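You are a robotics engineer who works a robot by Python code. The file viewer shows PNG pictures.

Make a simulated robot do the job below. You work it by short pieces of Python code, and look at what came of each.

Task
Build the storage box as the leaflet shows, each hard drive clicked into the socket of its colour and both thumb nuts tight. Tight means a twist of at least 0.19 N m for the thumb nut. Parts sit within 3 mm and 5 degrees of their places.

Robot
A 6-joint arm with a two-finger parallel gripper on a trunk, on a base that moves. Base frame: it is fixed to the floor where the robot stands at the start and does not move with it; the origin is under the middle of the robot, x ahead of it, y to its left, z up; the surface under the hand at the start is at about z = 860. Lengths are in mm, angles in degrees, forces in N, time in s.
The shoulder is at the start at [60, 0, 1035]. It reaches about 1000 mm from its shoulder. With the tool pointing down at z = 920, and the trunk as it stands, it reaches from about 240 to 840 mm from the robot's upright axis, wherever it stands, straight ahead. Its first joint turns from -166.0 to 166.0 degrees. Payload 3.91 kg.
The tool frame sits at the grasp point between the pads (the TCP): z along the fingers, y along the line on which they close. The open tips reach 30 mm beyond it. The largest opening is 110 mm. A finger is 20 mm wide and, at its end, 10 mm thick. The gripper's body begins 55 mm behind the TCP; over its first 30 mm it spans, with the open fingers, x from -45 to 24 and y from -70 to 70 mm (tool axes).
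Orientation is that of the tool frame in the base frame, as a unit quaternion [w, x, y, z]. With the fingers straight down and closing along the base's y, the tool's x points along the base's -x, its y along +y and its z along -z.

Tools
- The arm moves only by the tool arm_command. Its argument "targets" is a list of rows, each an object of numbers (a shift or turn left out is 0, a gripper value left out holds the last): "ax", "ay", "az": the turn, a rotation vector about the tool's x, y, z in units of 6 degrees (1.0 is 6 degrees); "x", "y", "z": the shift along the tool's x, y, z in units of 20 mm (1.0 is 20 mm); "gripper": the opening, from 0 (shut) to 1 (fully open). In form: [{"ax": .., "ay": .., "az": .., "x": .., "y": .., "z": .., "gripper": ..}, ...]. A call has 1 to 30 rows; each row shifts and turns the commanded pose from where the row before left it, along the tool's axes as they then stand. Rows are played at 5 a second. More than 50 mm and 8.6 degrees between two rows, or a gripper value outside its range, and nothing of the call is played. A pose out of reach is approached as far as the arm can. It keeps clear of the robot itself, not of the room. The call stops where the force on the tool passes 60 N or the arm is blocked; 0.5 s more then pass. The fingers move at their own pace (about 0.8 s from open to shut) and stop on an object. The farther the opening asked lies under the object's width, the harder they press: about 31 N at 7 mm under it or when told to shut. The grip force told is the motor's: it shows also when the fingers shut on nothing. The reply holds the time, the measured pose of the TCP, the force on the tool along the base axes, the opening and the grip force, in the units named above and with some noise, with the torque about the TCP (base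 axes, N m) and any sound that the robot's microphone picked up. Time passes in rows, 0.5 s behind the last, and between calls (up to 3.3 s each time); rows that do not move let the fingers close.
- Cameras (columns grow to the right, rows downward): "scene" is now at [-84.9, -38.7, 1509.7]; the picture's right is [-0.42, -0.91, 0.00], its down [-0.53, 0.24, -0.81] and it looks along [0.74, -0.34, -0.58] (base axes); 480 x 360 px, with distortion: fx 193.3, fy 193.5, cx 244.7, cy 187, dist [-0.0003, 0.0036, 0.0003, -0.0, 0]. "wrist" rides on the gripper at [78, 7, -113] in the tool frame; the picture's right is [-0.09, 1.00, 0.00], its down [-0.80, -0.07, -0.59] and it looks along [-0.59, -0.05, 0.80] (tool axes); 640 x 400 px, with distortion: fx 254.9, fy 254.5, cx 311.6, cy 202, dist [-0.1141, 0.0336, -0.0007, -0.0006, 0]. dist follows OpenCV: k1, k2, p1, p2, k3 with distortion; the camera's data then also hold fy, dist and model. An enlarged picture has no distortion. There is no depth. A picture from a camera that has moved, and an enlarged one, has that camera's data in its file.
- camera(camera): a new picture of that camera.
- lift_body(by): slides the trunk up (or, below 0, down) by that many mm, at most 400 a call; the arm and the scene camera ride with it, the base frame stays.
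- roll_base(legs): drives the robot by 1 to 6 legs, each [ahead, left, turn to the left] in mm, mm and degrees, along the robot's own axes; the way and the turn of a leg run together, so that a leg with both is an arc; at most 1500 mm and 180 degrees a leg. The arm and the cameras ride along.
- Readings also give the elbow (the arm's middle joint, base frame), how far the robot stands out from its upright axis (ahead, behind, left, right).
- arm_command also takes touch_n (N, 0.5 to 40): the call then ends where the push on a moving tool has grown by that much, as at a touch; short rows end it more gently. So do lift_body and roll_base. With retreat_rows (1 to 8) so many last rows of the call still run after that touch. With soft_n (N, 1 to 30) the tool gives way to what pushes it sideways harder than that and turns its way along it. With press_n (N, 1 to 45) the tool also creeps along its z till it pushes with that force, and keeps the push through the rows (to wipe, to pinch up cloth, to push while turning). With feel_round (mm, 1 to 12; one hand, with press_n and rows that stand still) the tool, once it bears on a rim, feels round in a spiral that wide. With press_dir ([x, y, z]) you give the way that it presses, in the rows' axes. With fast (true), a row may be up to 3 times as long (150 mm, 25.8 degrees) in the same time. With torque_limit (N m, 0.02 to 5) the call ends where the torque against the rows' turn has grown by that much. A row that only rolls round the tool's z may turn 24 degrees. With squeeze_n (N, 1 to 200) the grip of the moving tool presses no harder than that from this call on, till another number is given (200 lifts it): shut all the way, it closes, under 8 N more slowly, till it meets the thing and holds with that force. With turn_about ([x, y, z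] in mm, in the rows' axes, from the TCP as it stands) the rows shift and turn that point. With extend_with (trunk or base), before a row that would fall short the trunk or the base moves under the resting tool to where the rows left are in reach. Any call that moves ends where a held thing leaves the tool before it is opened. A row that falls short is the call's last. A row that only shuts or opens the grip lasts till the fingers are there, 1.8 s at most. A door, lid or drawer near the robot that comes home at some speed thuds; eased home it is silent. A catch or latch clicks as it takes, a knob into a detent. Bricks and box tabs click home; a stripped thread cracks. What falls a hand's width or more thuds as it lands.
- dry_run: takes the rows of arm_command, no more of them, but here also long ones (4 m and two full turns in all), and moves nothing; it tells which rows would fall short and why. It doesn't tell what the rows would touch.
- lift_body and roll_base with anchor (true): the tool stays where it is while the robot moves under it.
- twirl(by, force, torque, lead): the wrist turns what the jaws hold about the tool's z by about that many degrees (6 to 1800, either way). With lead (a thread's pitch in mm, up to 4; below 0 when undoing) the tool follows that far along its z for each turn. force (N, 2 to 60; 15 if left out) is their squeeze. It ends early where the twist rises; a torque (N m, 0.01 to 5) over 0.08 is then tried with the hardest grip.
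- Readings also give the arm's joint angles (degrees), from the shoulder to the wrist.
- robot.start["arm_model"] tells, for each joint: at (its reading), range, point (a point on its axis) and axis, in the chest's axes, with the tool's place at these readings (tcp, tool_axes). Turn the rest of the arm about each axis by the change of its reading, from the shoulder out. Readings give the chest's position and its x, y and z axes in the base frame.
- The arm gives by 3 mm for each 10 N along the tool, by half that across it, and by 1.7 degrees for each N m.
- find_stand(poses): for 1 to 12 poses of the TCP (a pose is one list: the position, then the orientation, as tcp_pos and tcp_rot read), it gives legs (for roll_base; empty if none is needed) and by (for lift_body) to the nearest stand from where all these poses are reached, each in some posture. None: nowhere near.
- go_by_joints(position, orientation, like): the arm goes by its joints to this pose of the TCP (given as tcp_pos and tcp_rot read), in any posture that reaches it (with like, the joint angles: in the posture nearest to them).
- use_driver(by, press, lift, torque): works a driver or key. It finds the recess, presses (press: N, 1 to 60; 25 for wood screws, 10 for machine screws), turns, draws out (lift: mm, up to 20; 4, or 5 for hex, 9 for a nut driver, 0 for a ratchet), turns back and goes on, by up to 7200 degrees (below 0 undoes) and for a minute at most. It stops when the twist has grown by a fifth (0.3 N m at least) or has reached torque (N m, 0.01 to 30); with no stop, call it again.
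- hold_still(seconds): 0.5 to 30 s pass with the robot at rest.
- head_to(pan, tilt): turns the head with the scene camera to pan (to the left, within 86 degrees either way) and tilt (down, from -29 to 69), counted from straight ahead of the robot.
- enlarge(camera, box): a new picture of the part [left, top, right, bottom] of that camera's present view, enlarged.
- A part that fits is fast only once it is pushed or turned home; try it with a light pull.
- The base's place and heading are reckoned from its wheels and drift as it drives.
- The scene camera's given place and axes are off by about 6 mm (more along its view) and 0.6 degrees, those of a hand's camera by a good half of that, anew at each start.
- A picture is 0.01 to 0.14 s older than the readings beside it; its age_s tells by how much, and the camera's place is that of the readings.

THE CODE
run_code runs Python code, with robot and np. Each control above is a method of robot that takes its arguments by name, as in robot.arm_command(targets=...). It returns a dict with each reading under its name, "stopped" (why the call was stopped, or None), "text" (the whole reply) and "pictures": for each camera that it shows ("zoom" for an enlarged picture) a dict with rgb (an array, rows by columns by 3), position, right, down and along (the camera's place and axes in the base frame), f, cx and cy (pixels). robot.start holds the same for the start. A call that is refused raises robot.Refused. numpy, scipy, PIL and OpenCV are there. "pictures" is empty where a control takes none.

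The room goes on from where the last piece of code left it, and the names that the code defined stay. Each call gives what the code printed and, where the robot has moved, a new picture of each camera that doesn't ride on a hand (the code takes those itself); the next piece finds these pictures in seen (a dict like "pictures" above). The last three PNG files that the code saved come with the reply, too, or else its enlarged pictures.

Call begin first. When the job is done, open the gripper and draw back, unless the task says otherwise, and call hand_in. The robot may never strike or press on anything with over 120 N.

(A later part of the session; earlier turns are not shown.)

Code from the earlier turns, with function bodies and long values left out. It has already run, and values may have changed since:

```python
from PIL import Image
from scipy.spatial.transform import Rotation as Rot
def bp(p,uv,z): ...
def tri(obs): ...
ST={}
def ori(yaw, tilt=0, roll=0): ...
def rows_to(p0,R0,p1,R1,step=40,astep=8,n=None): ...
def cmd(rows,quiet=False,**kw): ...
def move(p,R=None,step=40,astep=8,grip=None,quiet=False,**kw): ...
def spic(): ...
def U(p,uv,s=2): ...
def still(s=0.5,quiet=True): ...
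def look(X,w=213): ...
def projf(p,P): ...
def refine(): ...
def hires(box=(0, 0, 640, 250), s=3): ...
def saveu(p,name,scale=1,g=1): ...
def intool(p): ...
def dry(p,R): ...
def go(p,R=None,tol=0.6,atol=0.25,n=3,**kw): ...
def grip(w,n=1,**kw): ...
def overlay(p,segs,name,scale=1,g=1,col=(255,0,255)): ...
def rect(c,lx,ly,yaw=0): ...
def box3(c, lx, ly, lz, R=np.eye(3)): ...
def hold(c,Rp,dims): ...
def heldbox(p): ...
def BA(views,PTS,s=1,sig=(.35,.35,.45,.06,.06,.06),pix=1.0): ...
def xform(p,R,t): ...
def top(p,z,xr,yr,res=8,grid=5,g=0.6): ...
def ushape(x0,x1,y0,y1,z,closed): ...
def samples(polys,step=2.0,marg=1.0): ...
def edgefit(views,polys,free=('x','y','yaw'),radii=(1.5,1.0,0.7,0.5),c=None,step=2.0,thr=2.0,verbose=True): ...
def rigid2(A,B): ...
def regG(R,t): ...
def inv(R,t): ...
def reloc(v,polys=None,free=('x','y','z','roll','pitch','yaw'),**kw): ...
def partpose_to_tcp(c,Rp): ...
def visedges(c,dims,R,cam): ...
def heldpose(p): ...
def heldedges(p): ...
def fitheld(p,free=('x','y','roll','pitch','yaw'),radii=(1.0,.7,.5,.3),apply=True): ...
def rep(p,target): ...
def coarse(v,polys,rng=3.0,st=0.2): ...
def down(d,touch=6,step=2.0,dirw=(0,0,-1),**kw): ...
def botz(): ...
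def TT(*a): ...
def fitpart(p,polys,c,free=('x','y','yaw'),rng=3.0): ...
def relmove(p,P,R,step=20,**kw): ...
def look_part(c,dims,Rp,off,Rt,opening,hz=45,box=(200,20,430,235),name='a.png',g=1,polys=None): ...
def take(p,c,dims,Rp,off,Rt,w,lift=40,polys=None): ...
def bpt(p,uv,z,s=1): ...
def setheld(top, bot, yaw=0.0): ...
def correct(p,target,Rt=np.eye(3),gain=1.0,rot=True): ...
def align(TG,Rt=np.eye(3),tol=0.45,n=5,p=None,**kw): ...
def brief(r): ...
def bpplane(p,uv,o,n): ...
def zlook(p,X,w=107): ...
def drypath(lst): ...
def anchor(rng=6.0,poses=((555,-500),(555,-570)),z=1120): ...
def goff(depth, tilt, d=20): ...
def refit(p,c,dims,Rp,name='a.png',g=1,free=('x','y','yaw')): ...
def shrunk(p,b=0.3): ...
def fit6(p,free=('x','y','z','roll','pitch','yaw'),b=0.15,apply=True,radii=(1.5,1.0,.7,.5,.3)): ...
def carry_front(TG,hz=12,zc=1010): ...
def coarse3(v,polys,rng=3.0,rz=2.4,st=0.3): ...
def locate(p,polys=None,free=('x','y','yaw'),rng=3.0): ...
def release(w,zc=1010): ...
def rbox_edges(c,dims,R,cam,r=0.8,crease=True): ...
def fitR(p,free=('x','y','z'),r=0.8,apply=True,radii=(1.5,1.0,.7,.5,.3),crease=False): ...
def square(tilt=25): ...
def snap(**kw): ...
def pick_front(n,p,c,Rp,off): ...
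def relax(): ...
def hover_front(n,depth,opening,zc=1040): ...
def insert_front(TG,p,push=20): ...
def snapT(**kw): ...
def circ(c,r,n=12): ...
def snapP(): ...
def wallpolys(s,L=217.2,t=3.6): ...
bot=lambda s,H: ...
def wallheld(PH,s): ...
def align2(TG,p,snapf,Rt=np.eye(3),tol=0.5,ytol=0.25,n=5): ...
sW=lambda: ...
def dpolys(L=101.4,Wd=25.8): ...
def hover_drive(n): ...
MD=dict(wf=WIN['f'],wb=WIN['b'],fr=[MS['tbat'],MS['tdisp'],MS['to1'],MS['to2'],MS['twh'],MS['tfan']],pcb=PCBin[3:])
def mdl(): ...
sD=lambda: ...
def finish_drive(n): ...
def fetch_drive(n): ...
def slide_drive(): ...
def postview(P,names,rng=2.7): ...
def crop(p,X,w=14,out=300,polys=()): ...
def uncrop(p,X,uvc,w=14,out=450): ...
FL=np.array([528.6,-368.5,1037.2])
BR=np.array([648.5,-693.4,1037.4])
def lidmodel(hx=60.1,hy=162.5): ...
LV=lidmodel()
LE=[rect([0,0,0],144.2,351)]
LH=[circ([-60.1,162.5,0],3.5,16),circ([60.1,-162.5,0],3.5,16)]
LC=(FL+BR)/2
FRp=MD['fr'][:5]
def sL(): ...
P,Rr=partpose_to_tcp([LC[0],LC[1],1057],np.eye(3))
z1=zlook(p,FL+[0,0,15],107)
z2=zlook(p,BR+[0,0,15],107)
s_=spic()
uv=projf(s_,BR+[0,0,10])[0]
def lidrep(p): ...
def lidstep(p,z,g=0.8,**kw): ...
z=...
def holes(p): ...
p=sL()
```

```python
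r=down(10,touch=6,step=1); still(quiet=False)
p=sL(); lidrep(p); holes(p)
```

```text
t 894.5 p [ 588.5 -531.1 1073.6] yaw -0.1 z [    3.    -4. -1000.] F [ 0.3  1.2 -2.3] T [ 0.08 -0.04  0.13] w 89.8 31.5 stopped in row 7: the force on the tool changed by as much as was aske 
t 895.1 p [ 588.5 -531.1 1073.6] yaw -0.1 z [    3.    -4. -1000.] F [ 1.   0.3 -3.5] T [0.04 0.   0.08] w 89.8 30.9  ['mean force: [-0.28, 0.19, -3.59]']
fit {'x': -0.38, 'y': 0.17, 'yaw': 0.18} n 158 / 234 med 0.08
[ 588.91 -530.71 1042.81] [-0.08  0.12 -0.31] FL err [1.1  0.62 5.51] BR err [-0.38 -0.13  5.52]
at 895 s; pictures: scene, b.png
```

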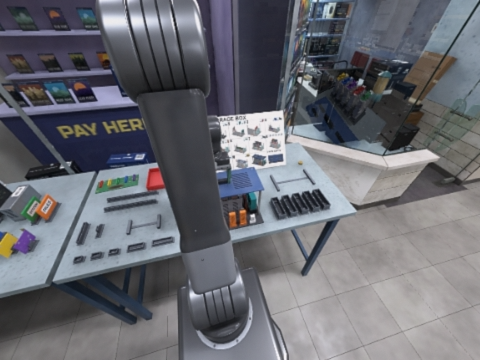

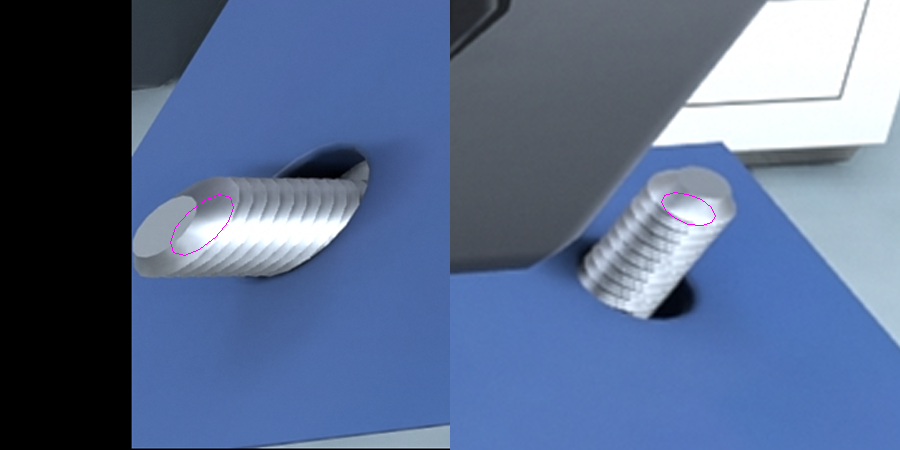

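```python
cmd([dict(z=0.025)]*2+[{},{}]); 
grip(106,n=3); down(40,touch=6,step=5,dirw=(0,0,1)); still()
p=hires((0,0,640,260),3); q=locate(p,FRp,rng=2.4)
Lc4=np.array([LC[0],LC[1],1040.5]); pl=[np.array(k)+Lc4 for k in LV+LE]; d,s1,s2=coarse3(q,pl,2.7); print(d,s1,s2); R,t,x=edgefit([q],[k+d for k in pl],('x','y','z','roll','pitch','yaw'),radii=(.8,.5,.35),c=Lc4+d); print(R@(Lc4+d)+t)
LidC=R@(Lc4+d)+t; LidR=R
overlay(q,[np.array(k)@R.T+LidC for k in LV+LE+LH]+FRp,'a.png',0.9)
```

```text
t 895.9 p [ 588.5 -531.7 1073.3] yaw -0.1 z [    1.    -4. -1000.] F [-1.  -0.7 -0.8] T [0.51 0.09 0.14] w 89.6 31.1  ['mean force: [-0.72, 0.13, -1.72]']
t 897.5 p [ 588.4 -531.4 1073.7] yaw -0.1 z [    1.    -4. -1000.] F [-1.1  0.1 -0.5] T [-0.02 -0.01  0.02] w 105.7 0.0  ['mean force: [0.06, 0.15, -0.71]']
t 899.5 p [ 588.4 -530.  1112.5] yaw -0.2 z [    9.    -7. -1000.] F [-0.7 -0.2  0.6] T [ 0.01 -0.02 -0.  ] w 105.7 0.1  
loc shift [ 0.67 -1.01 -2.  ] score 5.28/5.20 drot [-0.    0.   -0.13]
[ 0.3 -0.6 -0.6] 3.7777749244297802 3.5127945834597827
fit {'x': -0.01, 'y': -0.02, 'z': 0.21, 'roll': -0.01, 'pitch': 0.14, 'yaw': -0.25} n 1903 / 2270 med 0.05
[ 588.84 -531.57 1040.11]
at 900 s; pictures: scene, a.png
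```

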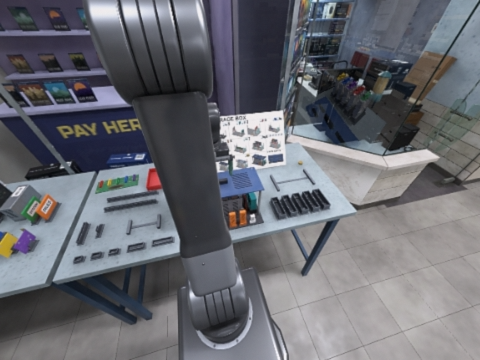

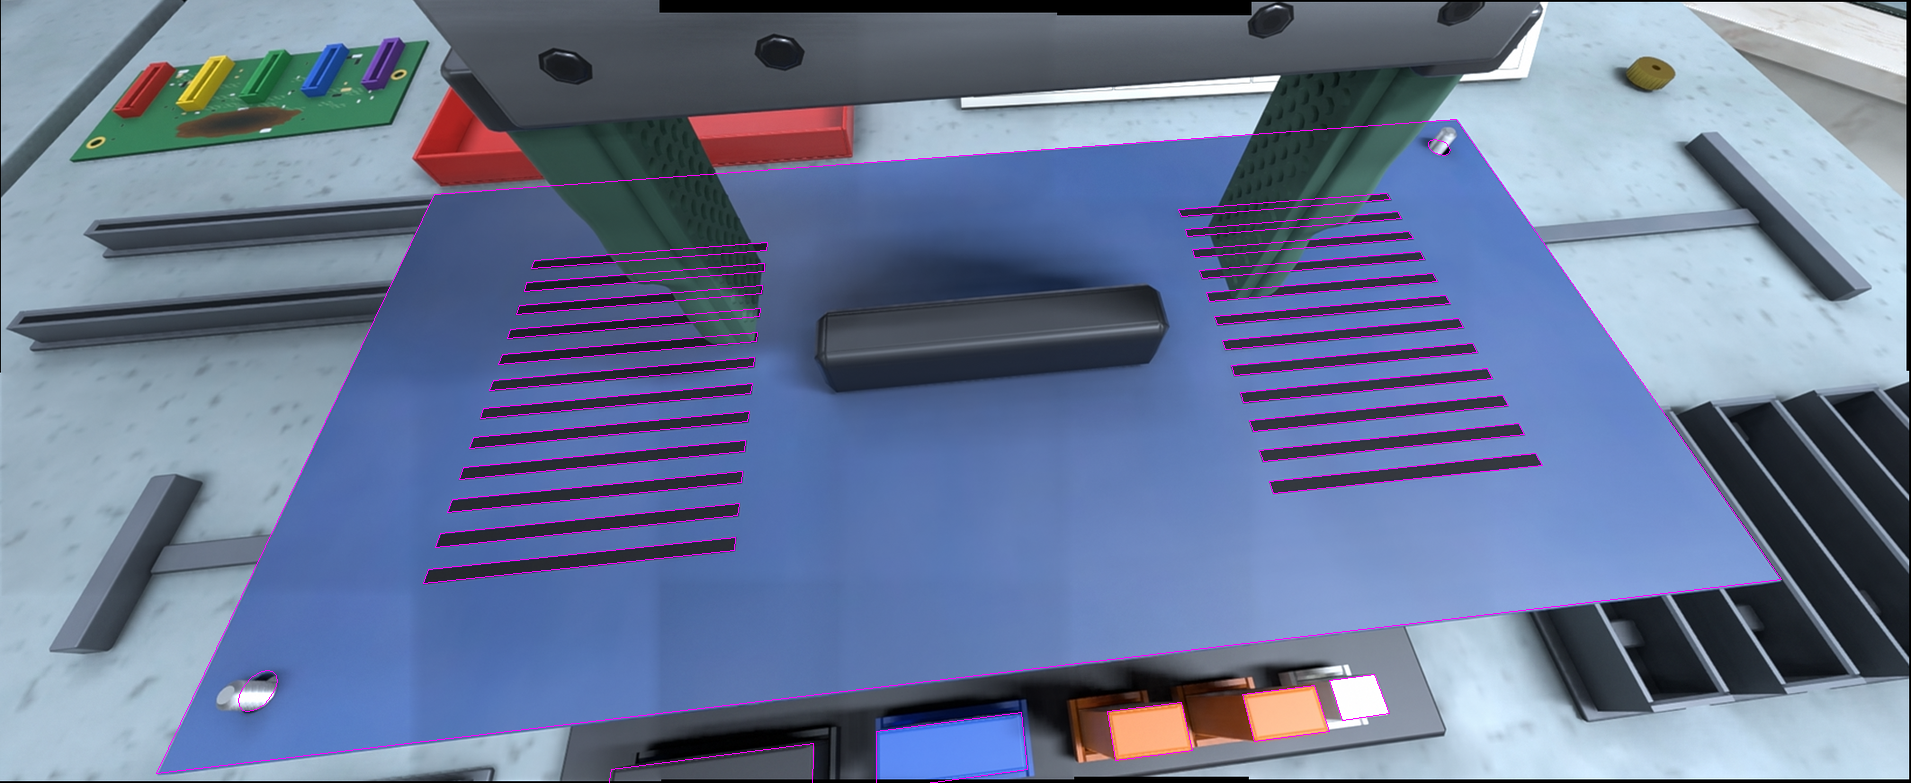

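```python
LIDM=[np.array(k)@LidR.T+LidC for k in LV+LE]
print(robot.start['arm_model'])
drypath([([600,-531,1140],ori(0)),([760,-355,1140],ori(-90)),([760,-355,892],ori(-90))])
move([600,-531,1140],ori(0),quiet=True,grip=45); move([760,-355,1140],ori(-90),quiet=True); go([760,-355,1075],ori(-90)); still()
A1=hires((100,0,540,260),3); saveu(A1,'a.png',1); print(ST['r']['text'])
```

```text
{'at': [-10.52, 19.29, 0.0, 77.94, 0.0, 82.77, 10.52], 'range': [[-164.0, 164.0], [-84.0, 118.0], [0.0, 0.0], [2.0, 152.0], [-164.0, 164.0], [-115.0, 115.0], [-172.0, 172.0]], 'point': [[59.3, -0.1, -179.8], [59.2, -0.1, 0.2], [101.0, 7.6, 122.0], [152.1, 17.1, 422.6], [258.4, 36.8, 358.6], [509.0, 17.2, 328.0], [509.1, 17.2, 258.0]], 'axis': [[0.0008, 0.0001, -1.0], [-0.1825, 0.9832, 0.0], [0.0, 0.0, 0.0], [-0.1825, 0.9832, 0.0], [0.9755, 0.1811, -0.125], [-0.1825, 0.9832, -0.0001], [0.0009, 0.0001, -1.0]], 'slides': [False, False, False, False, False, False, False], 'tcp': [509.2, 17.2, 123.0], 'tool_axes': [[-1.0, 0.0, -0.0009], [0.0, 1.0, 0.0001], [0.0009, 0.0001, -1.0]]}
every row is in reach
t 907.1 p [ 759.4 -355.8 1074.1] yaw -89.7 z [    5.     7. -1000.] F [-0.2  0.   0.1] T [ 0.03 -0.02  0.02] w 45.3 0.1  
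clock: 907.6
tcp_pos: [667.2, -534.4, 1073.8]
tcp_rot: [0.0, 0.794, 0.608, 0.004]
wrist_force: [-0.3, -0.1, 0.7]
mean force: [0.27, 0.23, 0.15]
torque: [0.0, 0.0, -0.04]
grip_width: 45.3
gripper_force: 0.1
joint angles: [-17.3, 44.6, 0.0, 65.9, 0.3, 69.1, 107.8]
elbow: [340.1, -485.0, 1453.4]
trunk travel left (down, up): [-527.0, 13.0]
robot x, y, heading: [17.3, -482.7, -14.4]
stands out: [698.0, 280.0, 280.0, 280.0]
chest position: [18.7, -484.0, 1112.1]
chest axes: [[0.9684, -0.2494, -0.0015], [0.2494, 0.9684, -0.0005], [0.0016, 0.0001, 1.0]]
head pan, tilt: [-15.0, 44.9]
at 908 s; pictures: scene, a.png
```

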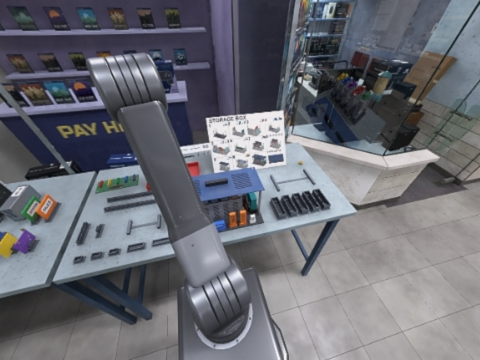

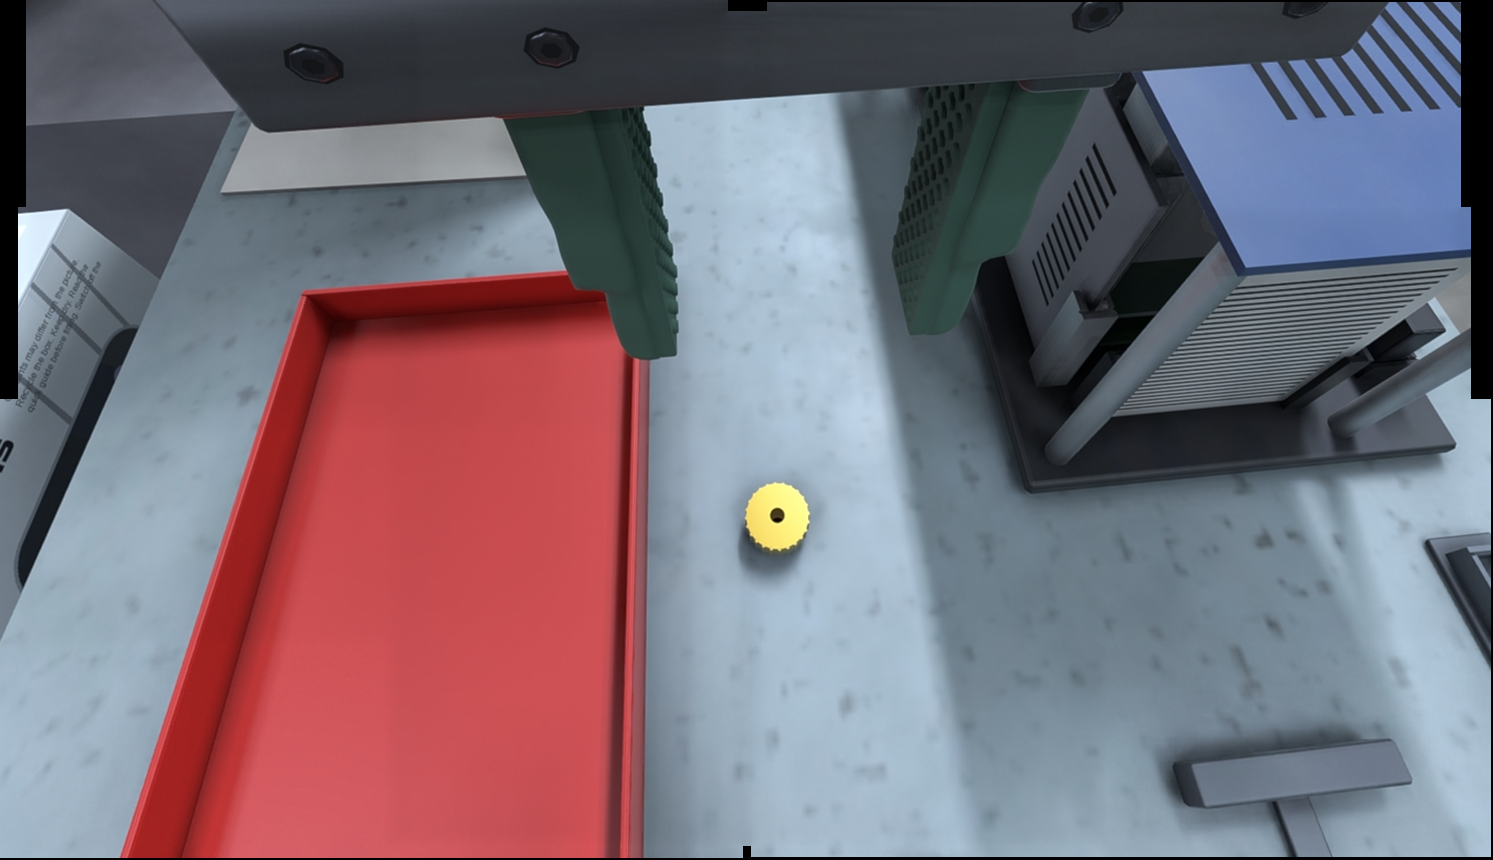

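```python
n1=bp(*U(A1,(777.5,515.5),1),873); print(n1,'tray',bp(*U(A1,(650,500),1),890),bp(*U(A1,(650,500),1),860))
go([n1[0],n1[1],960],ori(-90),step=20,touch_n=6); still(); A2=look(n1,107)
go([n1[0],n1[1],920],ori(-90),step=20,touch_n=6); still(); A3=look(n1,107)
Image.fromarray(np.hstack([crop(v,n1,18,500,[circ(n1,12,24),circ(n1,2.5,12)]) for v in (A1,A2,A3)])).save('a.png')
```

```text
[ 762.92 -355.17  873.  ] tray [ 809.98 -360.89  890.  ] [ 814.09 -369.04  860.  ]
t 914.0 p [ 763.1 -354.7  960.3] yaw -90.2 z [   -1.    -6. -1000.] F [ 0.3 -0.1  0.2] T [ 0.01 -0.02 -0.  ] w 45.3 0.0  
t 918.4 p [ 762.5 -354.8  919.8] yaw -90.0 z [    4.    -1. -1000.] F [ 0.1 -0.4 -0.3] T [-0.03 -0.02  0.04] w 45.3 0.0
at 919 s; pictures: scene, a.png
```

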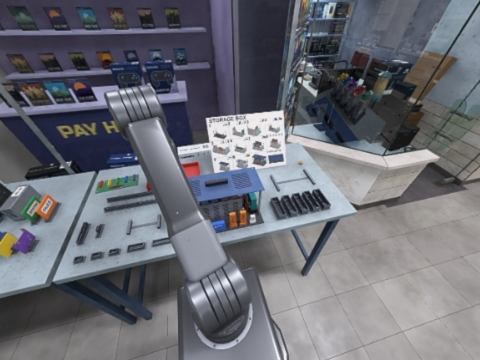

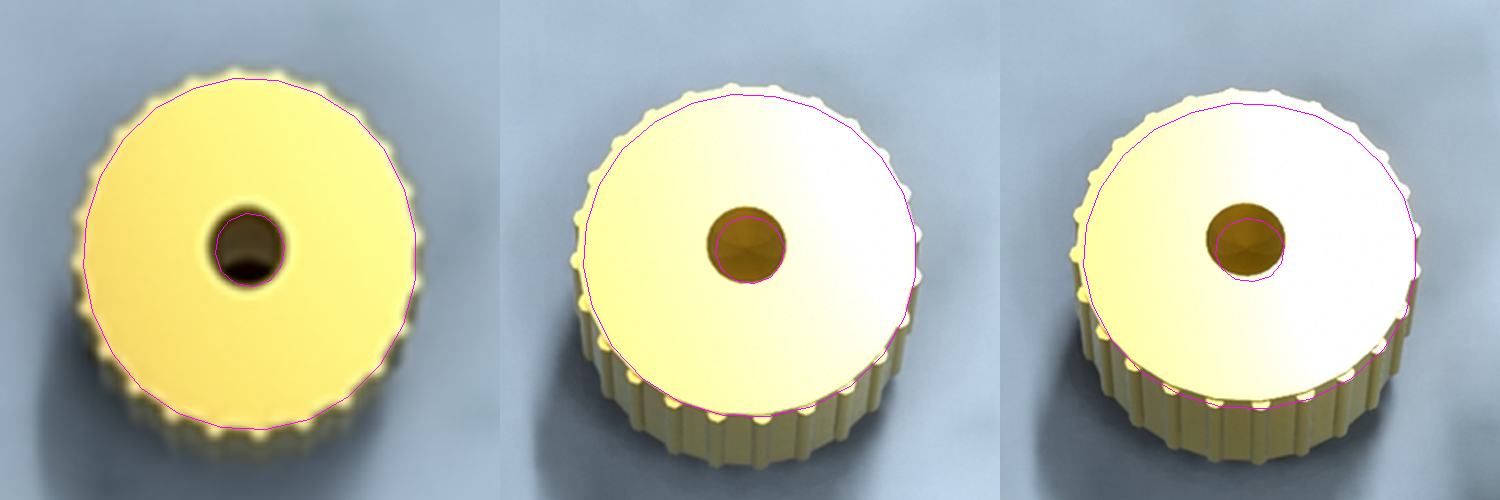

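```python
R,t,x=edgefit([A1,A2,A3],[circ(n1,2.83,16)],('x','y','z'),radii=(1,.6,.4),step=.5); n1b=n1+t; print(n1b)
R,t,x=edgefit([A3],[circ(n1b,2.83,16),circ(n1b,12.0,24)],('x','y','z'),radii=(.5,.3),step=.5); n1c=n1b+t; print(n1c)
Image.fromarray(np.hstack([crop(v,n1,18,500,[circ(n1b,12,24),circ(n1b,2.83,12),circ(n1b-[0,0,12],12.3,24),circ(n1b-[0,0,14],12.3,24)]) for v in (A1,A2,A3)])).save('a.png')
```

```text
fit {'x': 0.44, 'y': 0.79, 'z': 3.4} n 90 / 96 med 0.06
[ 763.36 -354.39  876.4 ]
fit {'x': 0.02, 'y': 0.09, 'z': 0.3} n 176 / 176 med 0.01
[ 763.38 -354.29  876.69]
at 919 s; pictures: a.png
```

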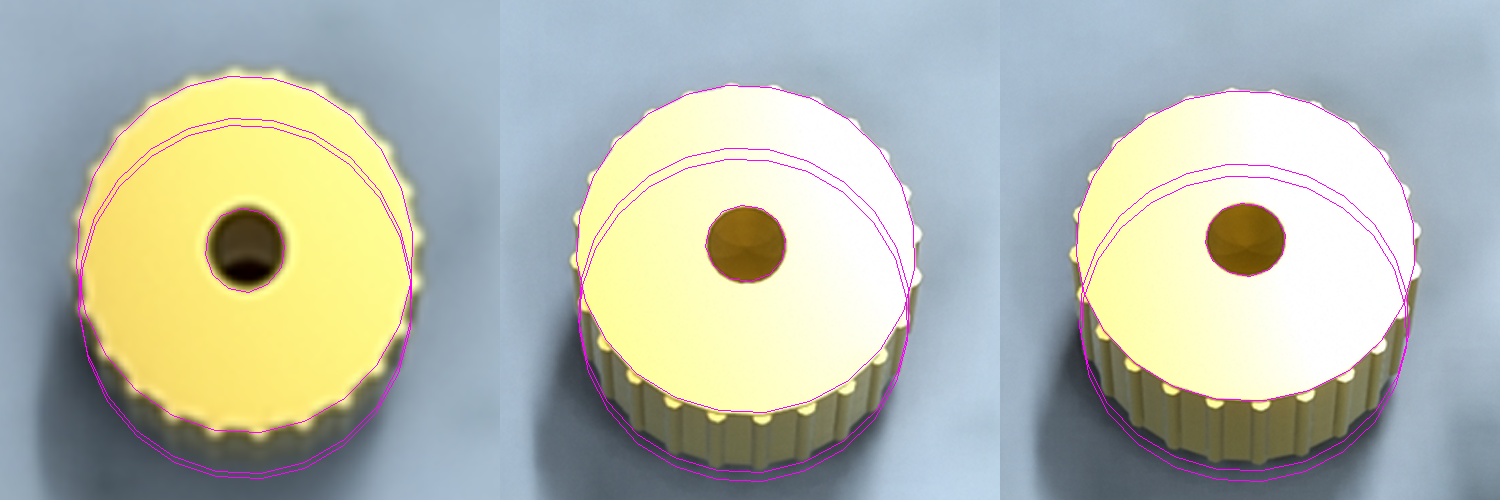

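```python
def nutfit(n,free=('x','y','z'),rng=2.5,show=False):
    z=look(n,107); pl=[circ(n,2.83,16),circ(n,12.0,24)]
    d,s1,s2=coarse(z,pl,rng); pl=[np.array(q)+d for q in pl]
    R,t,x=edgefit([z],pl,free,radii=(.8,.5,.3),step=.5,verbose=False); m=n+d+t
    e=z['tR'].T@(m-z['tcp']); print('nut',m.round(2),'in tool',e.round(2),'tool z',(z['tR'][:,2]*57.3).round(2)[:2])
    if show: Image.fromarray(crop(z,m,25,600,[circ(m,12,24),circ(m,2.83,12)])).save('a.png')
    return z,m,e
def centre_on(n,yaw,dz=19.8,tol=0.3,it=5):
    z,m,e=nutfit(n)
    for i in range(it):
        g=1 if i==0 else 0.7
        d=m+[0,0,dz]-z['tcp']; d[:2]*=g
        Rt=ori(yaw) if np.degrees(Rot.from_matrix(z['tR'].T@ori(yaw)).magnitude())>0.4 else z['tR']
        r=cmd(rows_to(z['tcp'],z['tR'],z['tcp']+d,Rt,step=4),quiet=True,**(dict(touch_n=6) if i==0 else {}))
        if r['stopped']: return None
        z,m,e=nutfit(m,show=True)
        if abs(e[0])<tol and abs(e[1])<0.7 and abs(e[2]-dz)<0.8: break
    return z,m,e
grip(36,quiet=True); z,m,e=centre_on(n1c,-90)
```

```text
nut [ 763.45 -354.13  876.23] in tool [ 0.76 -0.02 43.53] tool z [0.14 0.  ]
nut [ 762.77 -354.9   875.84] in tool [ 0.    0.31 19.38] tool z [ 0.16 -0.01]
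at 921 s; pictures: scene, a.png
```

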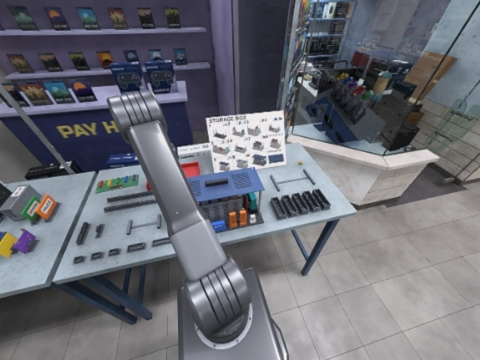

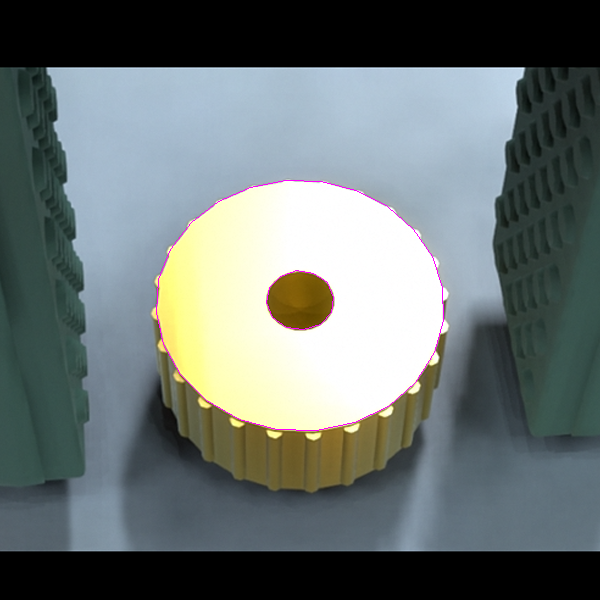

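```python
grip(29,quiet=True); grip(0,n=2)
z,m,e=nutfit(m); 
down(25,touch=8,step=2,dirw=(0,0,1)); still(quiet=False); refine()
z,m,e=nutfit(ST['p']+ST['R']@e,show=True); NE=e.copy()
R,t,x=edgefit([z],[circ(m,2.83,16),circ(m,12.0,24)],('x','y','z','roll','pitch'),radii=(.5,.3),step=.5,c=m); print('nut axis in tool',(z['tR'].T@R[:,2]*57.3).round(2))
p=hires((200,40,440,240),3); saveu(p,'b.png',1.3)
```

```text
t 922.9 p [ 762.4 -354.3  896.3] yaw -90.0 z [   -1.    -2. -1000.] F [ 0.9 -0.2 -0.1] T [ 0.03  0.01 -0.  ] w 23.2 31.2  ['mean force: [0.08, -0.08, 0.57]']
nut [ 762.62 -354.19  875.72] in tool [ 0.02  0.46 20.14] tool z [ 0.  -0.1]
t 925.8 p [ 763.8 -354.8  920.9] yaw -90.0 z [   -1.    -2. -1000.] F [-0.5 -0.8  0.4] T [ 0.   -0.01 -0.  ] w 23.2 31.1  
t 926.3 p [ 763.9 -354.8  920.7] yaw -90.0 z [   -1.    -2. -1000.] F [-0.3  0.7 -0.2] T [-0.    0.    0.03] w 23.2 30.8  ['mean force: [0.22, -0.2, -0.72]']
nut [ 763.56 -353.89  900.49] in tool [ 0.02  0.47 20.17] tool z [ 0.   -0.06]
fit {'x': -0.04, 'y': -0.39, 'z': -0.68, 'roll': -0.85, 'pitch': 0.44} n 176 / 176 med 0.02
nut axis in tool [  0.79   0.44 -57.29]
at 926 s; pictures: scene, a.png, b.png
```

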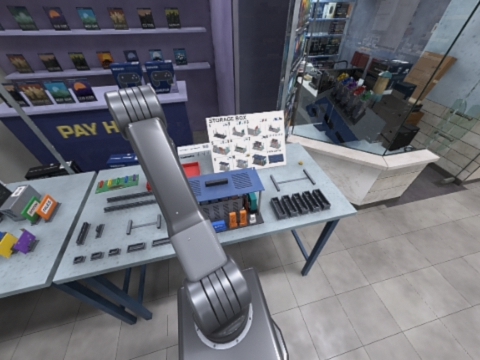

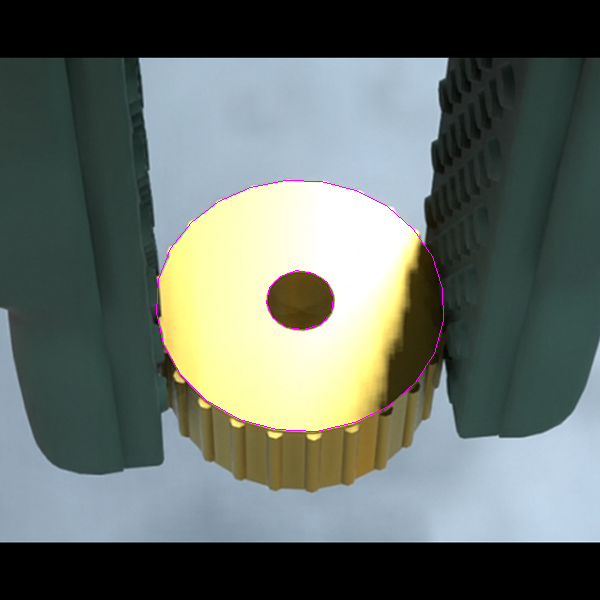

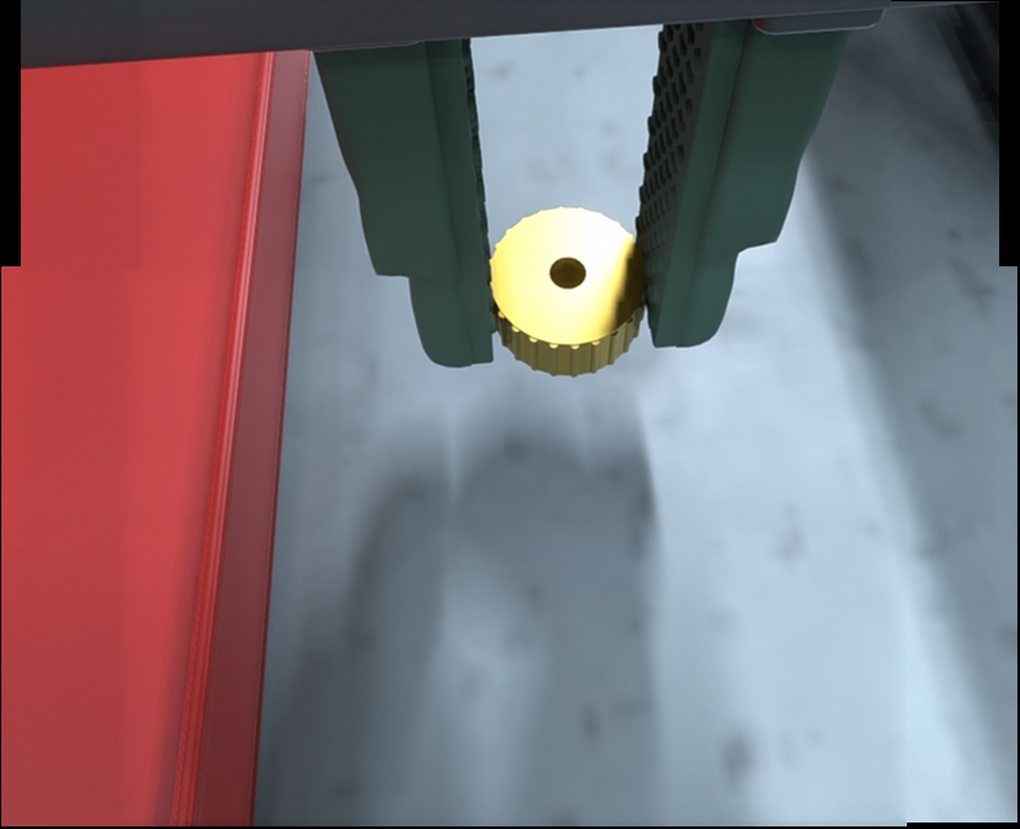

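```python
move([765,-355,1130],ori(-90),step=25,quiet=True); move([528.6,-368.5,1130],ori(0),quiet=True)
def sN(box=(170,0,470,200),s=3.5,rng=2.7): return locate(hires(box,s),LIDM,rng=rng)
SV=[]
for yaw,off in [(0,(0,0)),(100,(0,0)),(-80,(0,0))]:
    move([528.6+off[0],-368.5+off[1],1122],ori(yaw),quiet=True); still(); p=sN((60,0,560,215),3); SV.append((p,zlook(p,FL+[0,0,9],107)))
Xs=FL+[0,0,11.2]
Image.fromarray(np.hstack([crop(v[1],FL+[0,0,8],14,500,[circ(Xs,1.5,12)]+[np.array(LH[0])@LidR.T+LidC]+LIDM[-1:]) for v in SV])).save('a.png')
overlay(SV[0][0],LIDM,'b.png',0.8)
```

```text
loc shift [ 1.44  0.16 -3.77] score 4.30/4.06 drot [ 0.    0.   -0.07]
loc shift [ 1.9  -0.57 -1.44] score 5.48/5.29 drot [ 0.    0.   -0.12]
loc shift [ 2.02  0.75 -2.39] score 5.90/5.53 drot [ 0.    0.   -0.13]
at 940 s; pictures: scene, a.png, b.png
```

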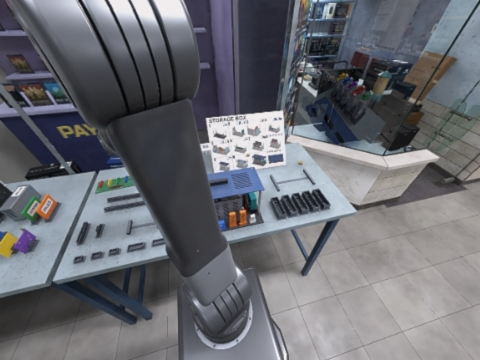

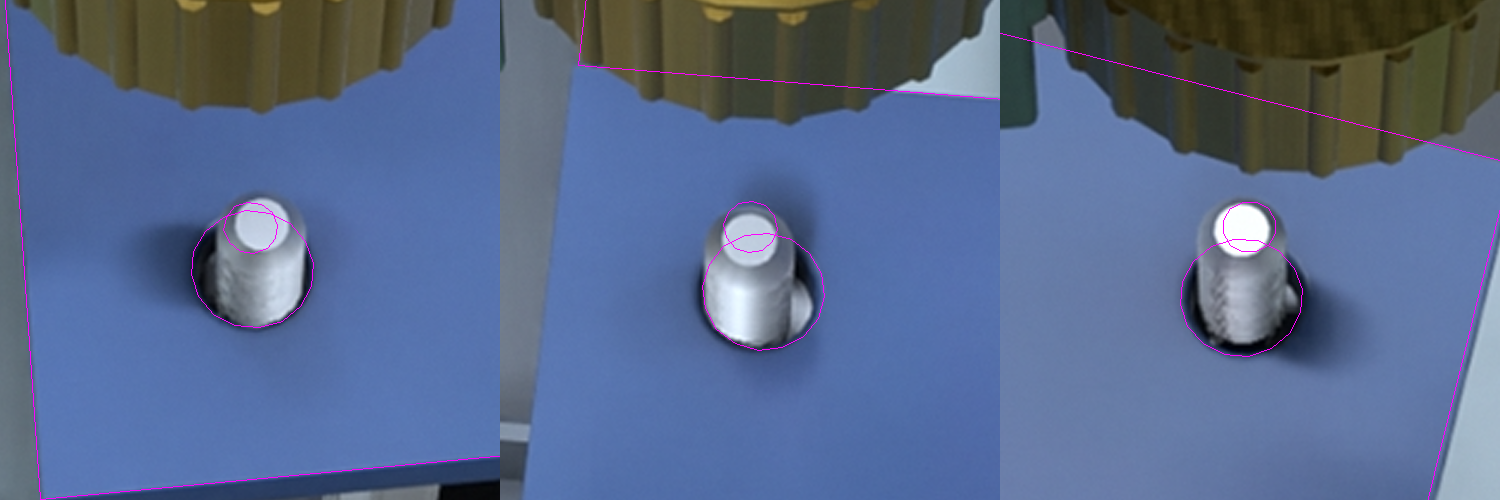

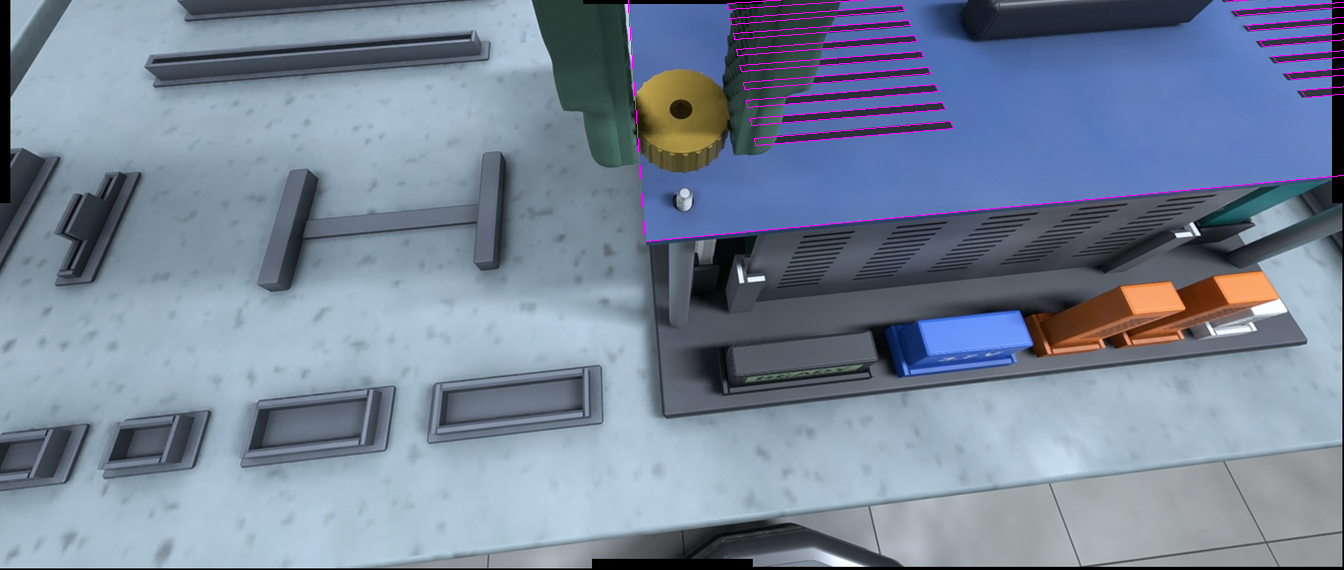

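```python
X0=FL+[0,0,8]
Xs,e_=tri([uncrop(SV[0][1],X0,(262,224),14,500),uncrop(SV[1][1],X0,(749-500,239),14,500),uncrop(SV[2][1],X0,(1243-1000,230),14,500)]); print(Xs,e_)
for v,uv in zip(SV,[(262,224),(249,239),(243,230)]): print(bp(*uncrop(v[1],X0,uv,14,500),Xs[2]))
def nuterr(p,Xs):
    m=p['tcp']+p['tR']@NE; ax=p['tR'][:,2]; b=m+ax*15.5
    print('nut bottom - tip',(b-Xs).round(2),'tilt',(ax*57.3).round(2)[:2],'F',ST['F'].round(1)); return b
def nutalign(Xs,yaw,hs,box=(60,0,560,215),tol=0.35,nmax=7):
    p=sN(box,3); b=nuterr(p,Xs)
    for i in range(nmax):
        h=hs[min(i,len(hs)-1)]; d=Xs+[0,0,h]-b; d[:2]*=(1 if i==0 else .75)
        tl=np.degrees(np.arccos(-p['tR'][2,2])); Rt=ori(yaw) if tl>0.45 else p['tR']
        r=cmd(rows_to(p['tcp'],p['tR'],b+d-Rt@(NE+[0,0,15.5]),Rt,step=4),quiet=True)
        p=sN(box,3); b=nuterr(p,Xs)
        if i>=len(hs)-1 and np.linalg.norm((b-Xs)[:2])<tol: break
    return p
move([528.6,-368.5,1115],ori(0),quiet=True); p=nutalign(Xs,0,[8,5,3.5,3])
overlay(p,LIDM,'b.png',0.8)
```

```text
[ 528.72 -369.03 1048.14] [array([ 0.8, -1.1]), array([-1.2,  0.4]), array([1.2, 0.7])]
[ 528.86 -369.15 1048.14]
[ 528.56 -369.1  1048.14]
[ 528.76 -368.84 1048.14]
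loc shift [ 1.06  0.18 -1.98] score 6.07/5.71 drot [ 0.    0.   -0.11]
nut bottom - tip [ 0.9   4.23 35.44] tilt [ 0.2  -0.76] F [-0.1  0.2  0.3]
loc shift [ 1.45 -0.11 -1.87] score 5.84/5.49 drot [ 0.    0.   -0.13]
nut bottom - tip [ 0.19  5.12 35.46] tilt [ 0.77 -0.95] F [-0.3  0.4 -0.9]
loc shift [ 1.81  0.24 -1.67] score 6.12/5.91 drot [-0.    0.   -0.03]
nut bottom - tip [-0.52  6.65 34.81] tilt [ 0.61 -1.54] F [-0.9  0.4 -0.6]
loc shift [ 1.47  1.23 -1.71] score 5.79/5.54 drot [ 0.   -0.   -0.09]
nut bottom - tip [-1.24  7.68 35.05] tilt [ 1.07 -1.6 ] F [ 0.6  0.2 -0. ]
loc shift [ 1.6  -0.38 -2.7 ] score 6.03/5.75 drot [-0.   -0.   -0.11]
nut bottom - tip [-1.87  8.47 34.6 ] tilt [ 0.92 -2.15] F [-0.3  0.   0. ]
loc shift [ 1.53  0.77 -1.8 ] score 5.68/5.41 drot [-0.    0.   -0.14]
nut bottom - tip [-2.36  8.91 34.19] tilt [ 1.53 -2.32] F [-1.2  0.6  0. ]
loc shift [ 1.38  0.5  -1.14] score 5.96/5.72 drot [-0.    0.   -0.12]
nut bottom - tip [-2.76 10.35 33.68] tilt [ 1.73 -2.67] F [-0.8 -0.7 -0.3]
loc shift [ 0.91  0.23 -1.7 ] score 5.89/5.64 drot [ 0.    0.   -0.16]
nut bottom - tip [-3.39 11.32 34.18] tilt [ 1.7  -2.57] F [-0.   0.4  0.2]
at 945 s; pictures: scene, b.png
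```

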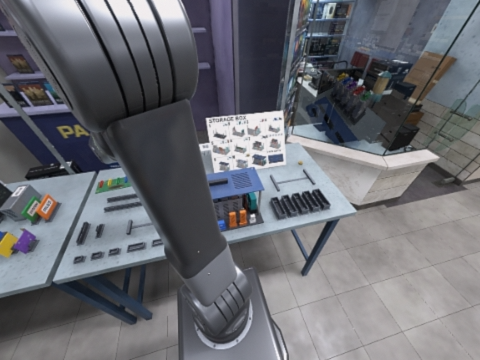

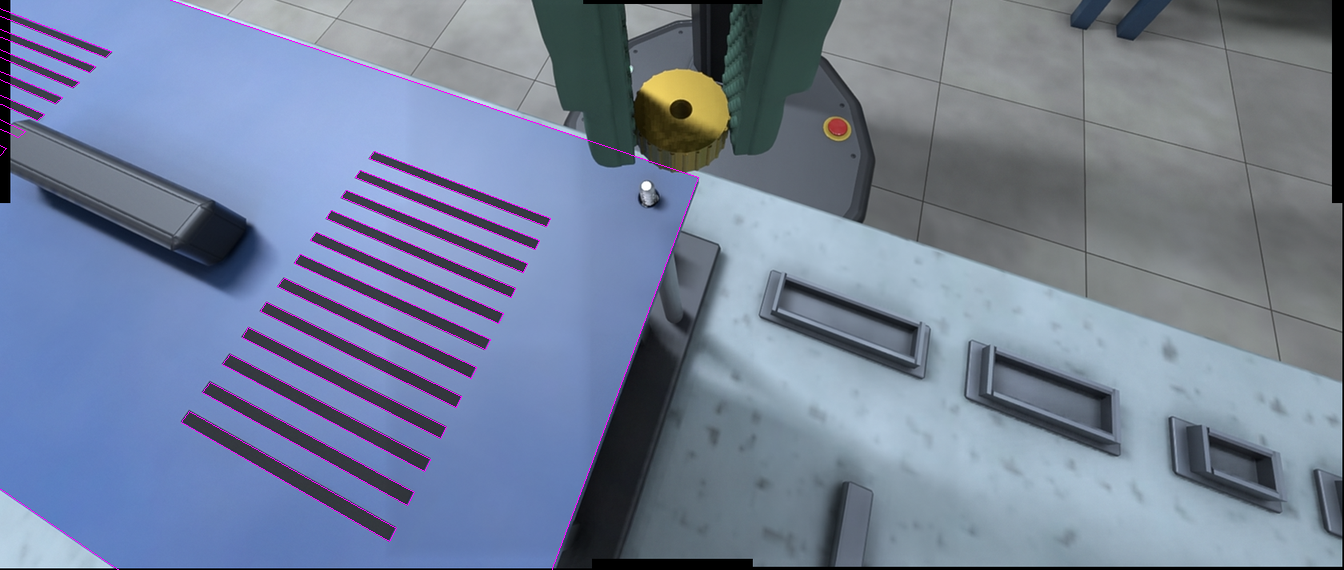

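```python
print(ST['r']['text'])
r=move([528.6,-368.5,1120],ori(170)); print(r['joint angles'])
r=go([527.3,-369,1110],ori(170)); print(r['joint angles'])
p=sN((60,0,560,215),3); b=nuterr(p,Xs)
```

```text
clock: 944.8
tcp_pos: [439.4, -472.2, 1119.1]
tcp_rot: [0.026, 0.995, 0.097, 0.006]
wrist_force: [0.1, 0.4, 0.2]
torque: [-0.02, -0.04, 0.0]
grip_width: 23.2
gripper_force: 31.5
joint angles: [-30.9, 15.0, 0.0, 104.2, -3.6, 60.8, -172.9]
elbow: [136.8, -484.8, 1539.2]
out of reach, approached as far as the arm can: row 1 (row 1: joint 6 at its end (1 is at the shoulder); short by 2.0 mm and 7.0 degrees)
joints allow a turn about the tool's z of: [340.0, 0.0]
trunk travel left (down, up): [-527.0, 13.0]
robot x, y, heading: [17.3, -482.7, -14.4]
stands out: [500.0, 280.0, 280.0, 280.0]
chest position: [18.1, -484.8, 1112.7]
chest axes: [[0.9684, -0.2494, -0.0004], [0.2494, 0.9684, -0.0004], [0.0005, 0.0003, 1.0]]
head pan, tilt: [-15.0, 44.9]
t 946.3 p [ 526.9 -367.6 1119.6] yaw 169.8 z [    6.    -6. -1000.] F [ 0.2 -0.4 -0.9] T [0.03 0.01 0.02] w 23.2 31.1  
[-27.3, 15.1, 0.0, 103.3, -0.5, 61.4, -141.4]
t 948.3 p [ 527.6 -368.3 1111.2] yaw 170.3 z [    7.     1. -1000.] F [-0.8  0.8 -0.3] T [-0.02  0.03  0.01] w 23.2 31.0  
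[-27.0, 16.0, 0.0, 104.1, -0.2, 59.6, -142.4]
loc shift [ 1.85 -0.48 -2.79] score 5.78/5.30 drot [-0.    0.   -0.08]
nut bottom - tip [ 0.79  0.18 24.75] tilt [0.41 0.05] F [-0.8  0.8 -0.3]
at 948 s; pictures: scene, 2527_zoom.png, 2528_zoom.png, 2529_zoom.png
```

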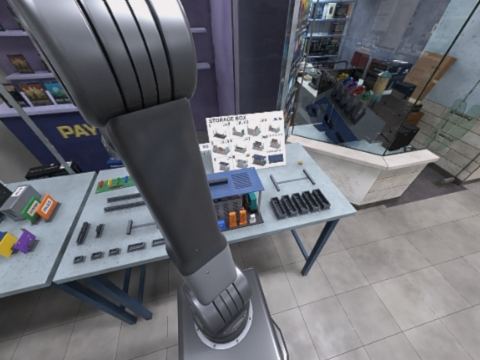

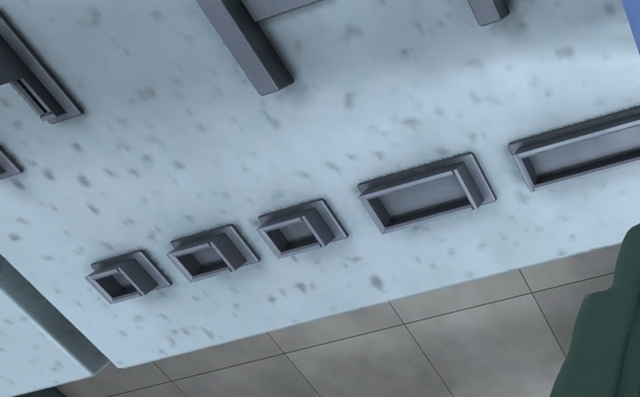

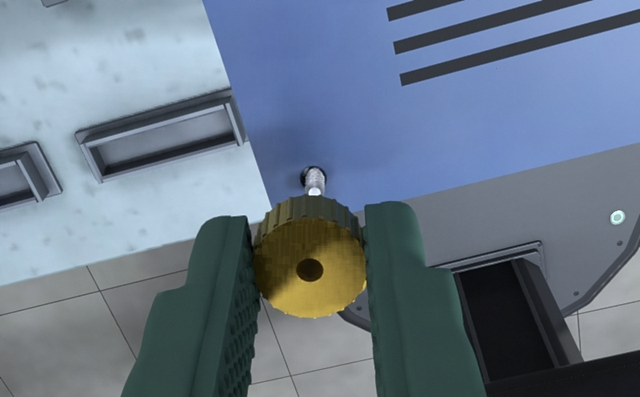

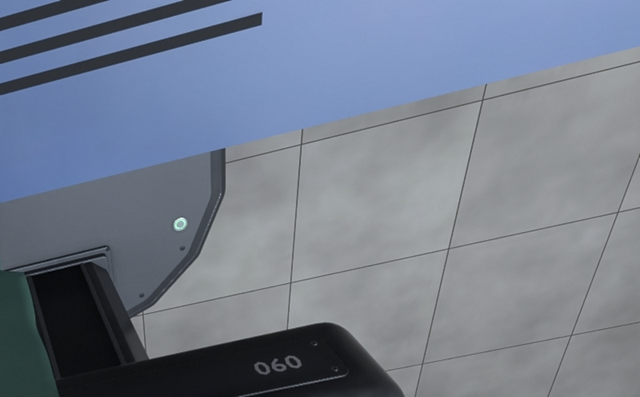

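```python
p=nutalign(Xs,170,[9,5.5,3.5,3],box=(200,0,640,215))
overlay(p,LIDM,'b.png',0.8)
```

```text
loc shift [ 1.84 -0.44 -2.82] score 5.63/5.18 drot [-0.    0.   -0.08]
nut bottom - tip [ 0.78  0.22 24.72] tilt [0.41 0.05] F [-0.8  0.8 -0.3]
loc shift [ 1.83  0.49 -2.  ] score 5.50/5.18 drot [-0.  -0.  -0.2]
nut bottom - tip [-0.61 -0.43  8.68] tilt [0.34 0.03] F [-0.1 -0.4 -0.9]
loc shift [ 1.62  0.2  -2.85] score 5.55/5.14 drot [-0.   -0.   -0.19]
nut bottom - tip [-0.14 -0.    5.07] tilt [0.34 0.01] F [-0.1 -0.2  0.9]
loc shift [ 0.77  0.48 -1.98] score 5.58/5.36 drot [ 0.    0.   -0.08]
nut bottom - tip [0.43 0.52 3.63] tilt [ 0.38 -0.05] F [ 0.1 -0.4 -1. ]
loc shift [ 1.11 -0.42 -1.33] score 5.49/5.27 drot [-0.    0.   -0.09]
nut bottom - tip [-0.39  0.16  3.2 ] tilt [ 0.41 -0.05] F [-0.3 -0.3  0.1]
loc shift [ 1.09 -0.46 -1.28] score 5.51/5.37 drot [-0.    0.   -0.09]
nut bottom - tip [-0.43  0.17  3.25] tilt [ 0.41 -0.05] F [ 0.   0.3 -0.5]
loc shift [ 1.09 -0.47 -1.28] score 5.63/5.49 drot [ 0.    0.   -0.09]
nut bottom - tip [-0.44  0.16  3.26] tilt [ 0.4  -0.05] F [-0.   0.1 -0.1]
loc shift [ 1.06  0.8  -1.69] score 5.64/5.30 drot [-0.   -0.   -0.12]
nut bottom - tip [ 0.9  -0.8   2.78] tilt [0.38 0.04] F [-0.2  0.4  0. ]
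at 952 s; pictures: scene, b.png
```

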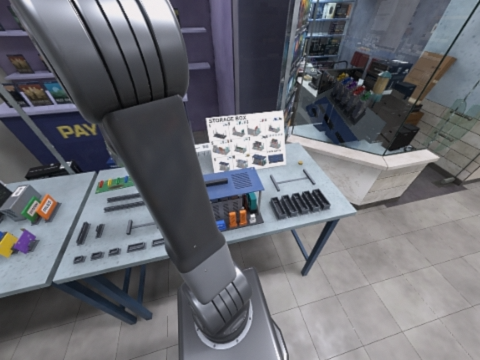

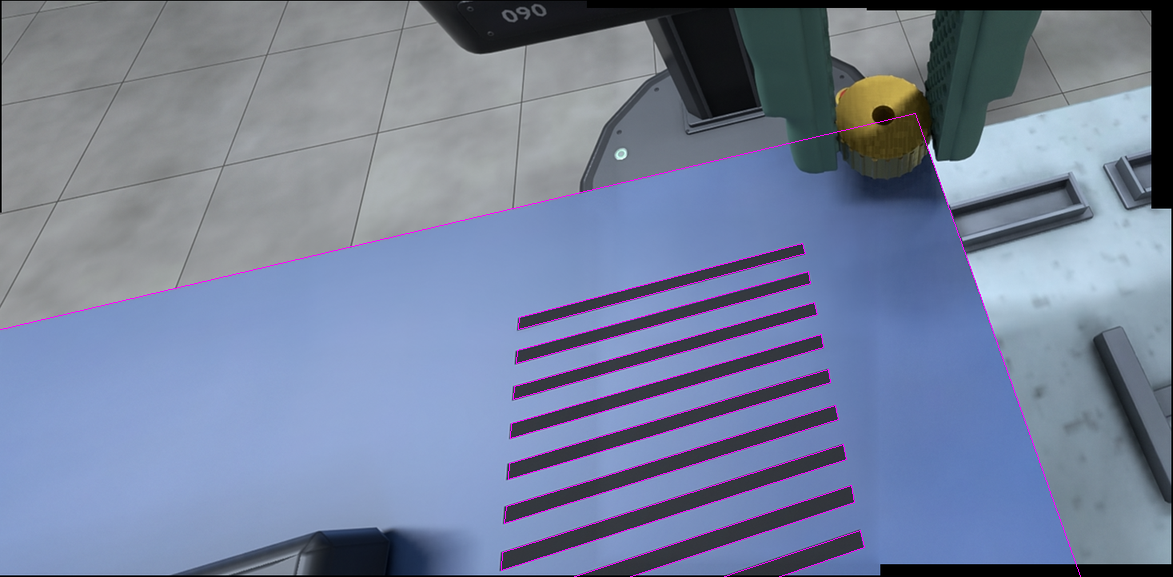

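```python
BX=(200,0,640,215)
p=nutalign(Xs,170,[2.2],box=BX,tol=0.55,nmax=5)
r=down(8,touch=3,step=0.8); still(quiet=False); p=sN(BX,3); b=nuterr(p,Xs)
z,m,e=nutfit(ST['p']+ST['R']@NE,show=True)
```

```text
loc shift [ 1.06  0.8  -1.7 ] score 5.60/5.27 drot [-0.    0.   -0.12]
nut bottom - tip [ 0.89 -0.79  2.78] tilt [0.38 0.04] F [-0.2  0.4  0. ]
loc shift [ 1.36 -0.21 -2.02] score 5.58/5.32 drot [ 0.    0.   -0.08]
nut bottom - tip [0.35 0.25 2.16] tilt [ 0.42 -0.01] F [ 0.4  0.8 -0.8]
t 954.7 p [ 527.3 -369.6 1083.1] yaw 170.4 z [    8.    -2. -1000.] F [ 1.9 -2.4 -0.1] T [-0.08 -0.05 -0.03] w 23.2 30.7 stopped in row 9: the force on the tool changed by as much as was aske 
t 955.2 p [ 527.3 -369.6 1083.1] yaw 170.4 z [   10.    -2. -1000.] F [ 2.2 -2.1  0.2] T [-0.1  -0.02  0.01] w 23.2 30.8  ['mean force: [0.66, -2.44, -0.29]']
loc shift [ 1.41  0.77 -2.44] score 5.55/5.37 drot [ 0.    0.   -0.13]
nut bottom - tip [ 0.22  0.03 -2.85] tilt [ 0.5  -0.07] F [ 2.2 -2.1  0.2]
nut [ 527.17 -369.69 1062.84] in tool [-0.21  0.45 20.56] tool z [ 0.5  -0.07]
at 955 s; pictures: scene, a.png
```

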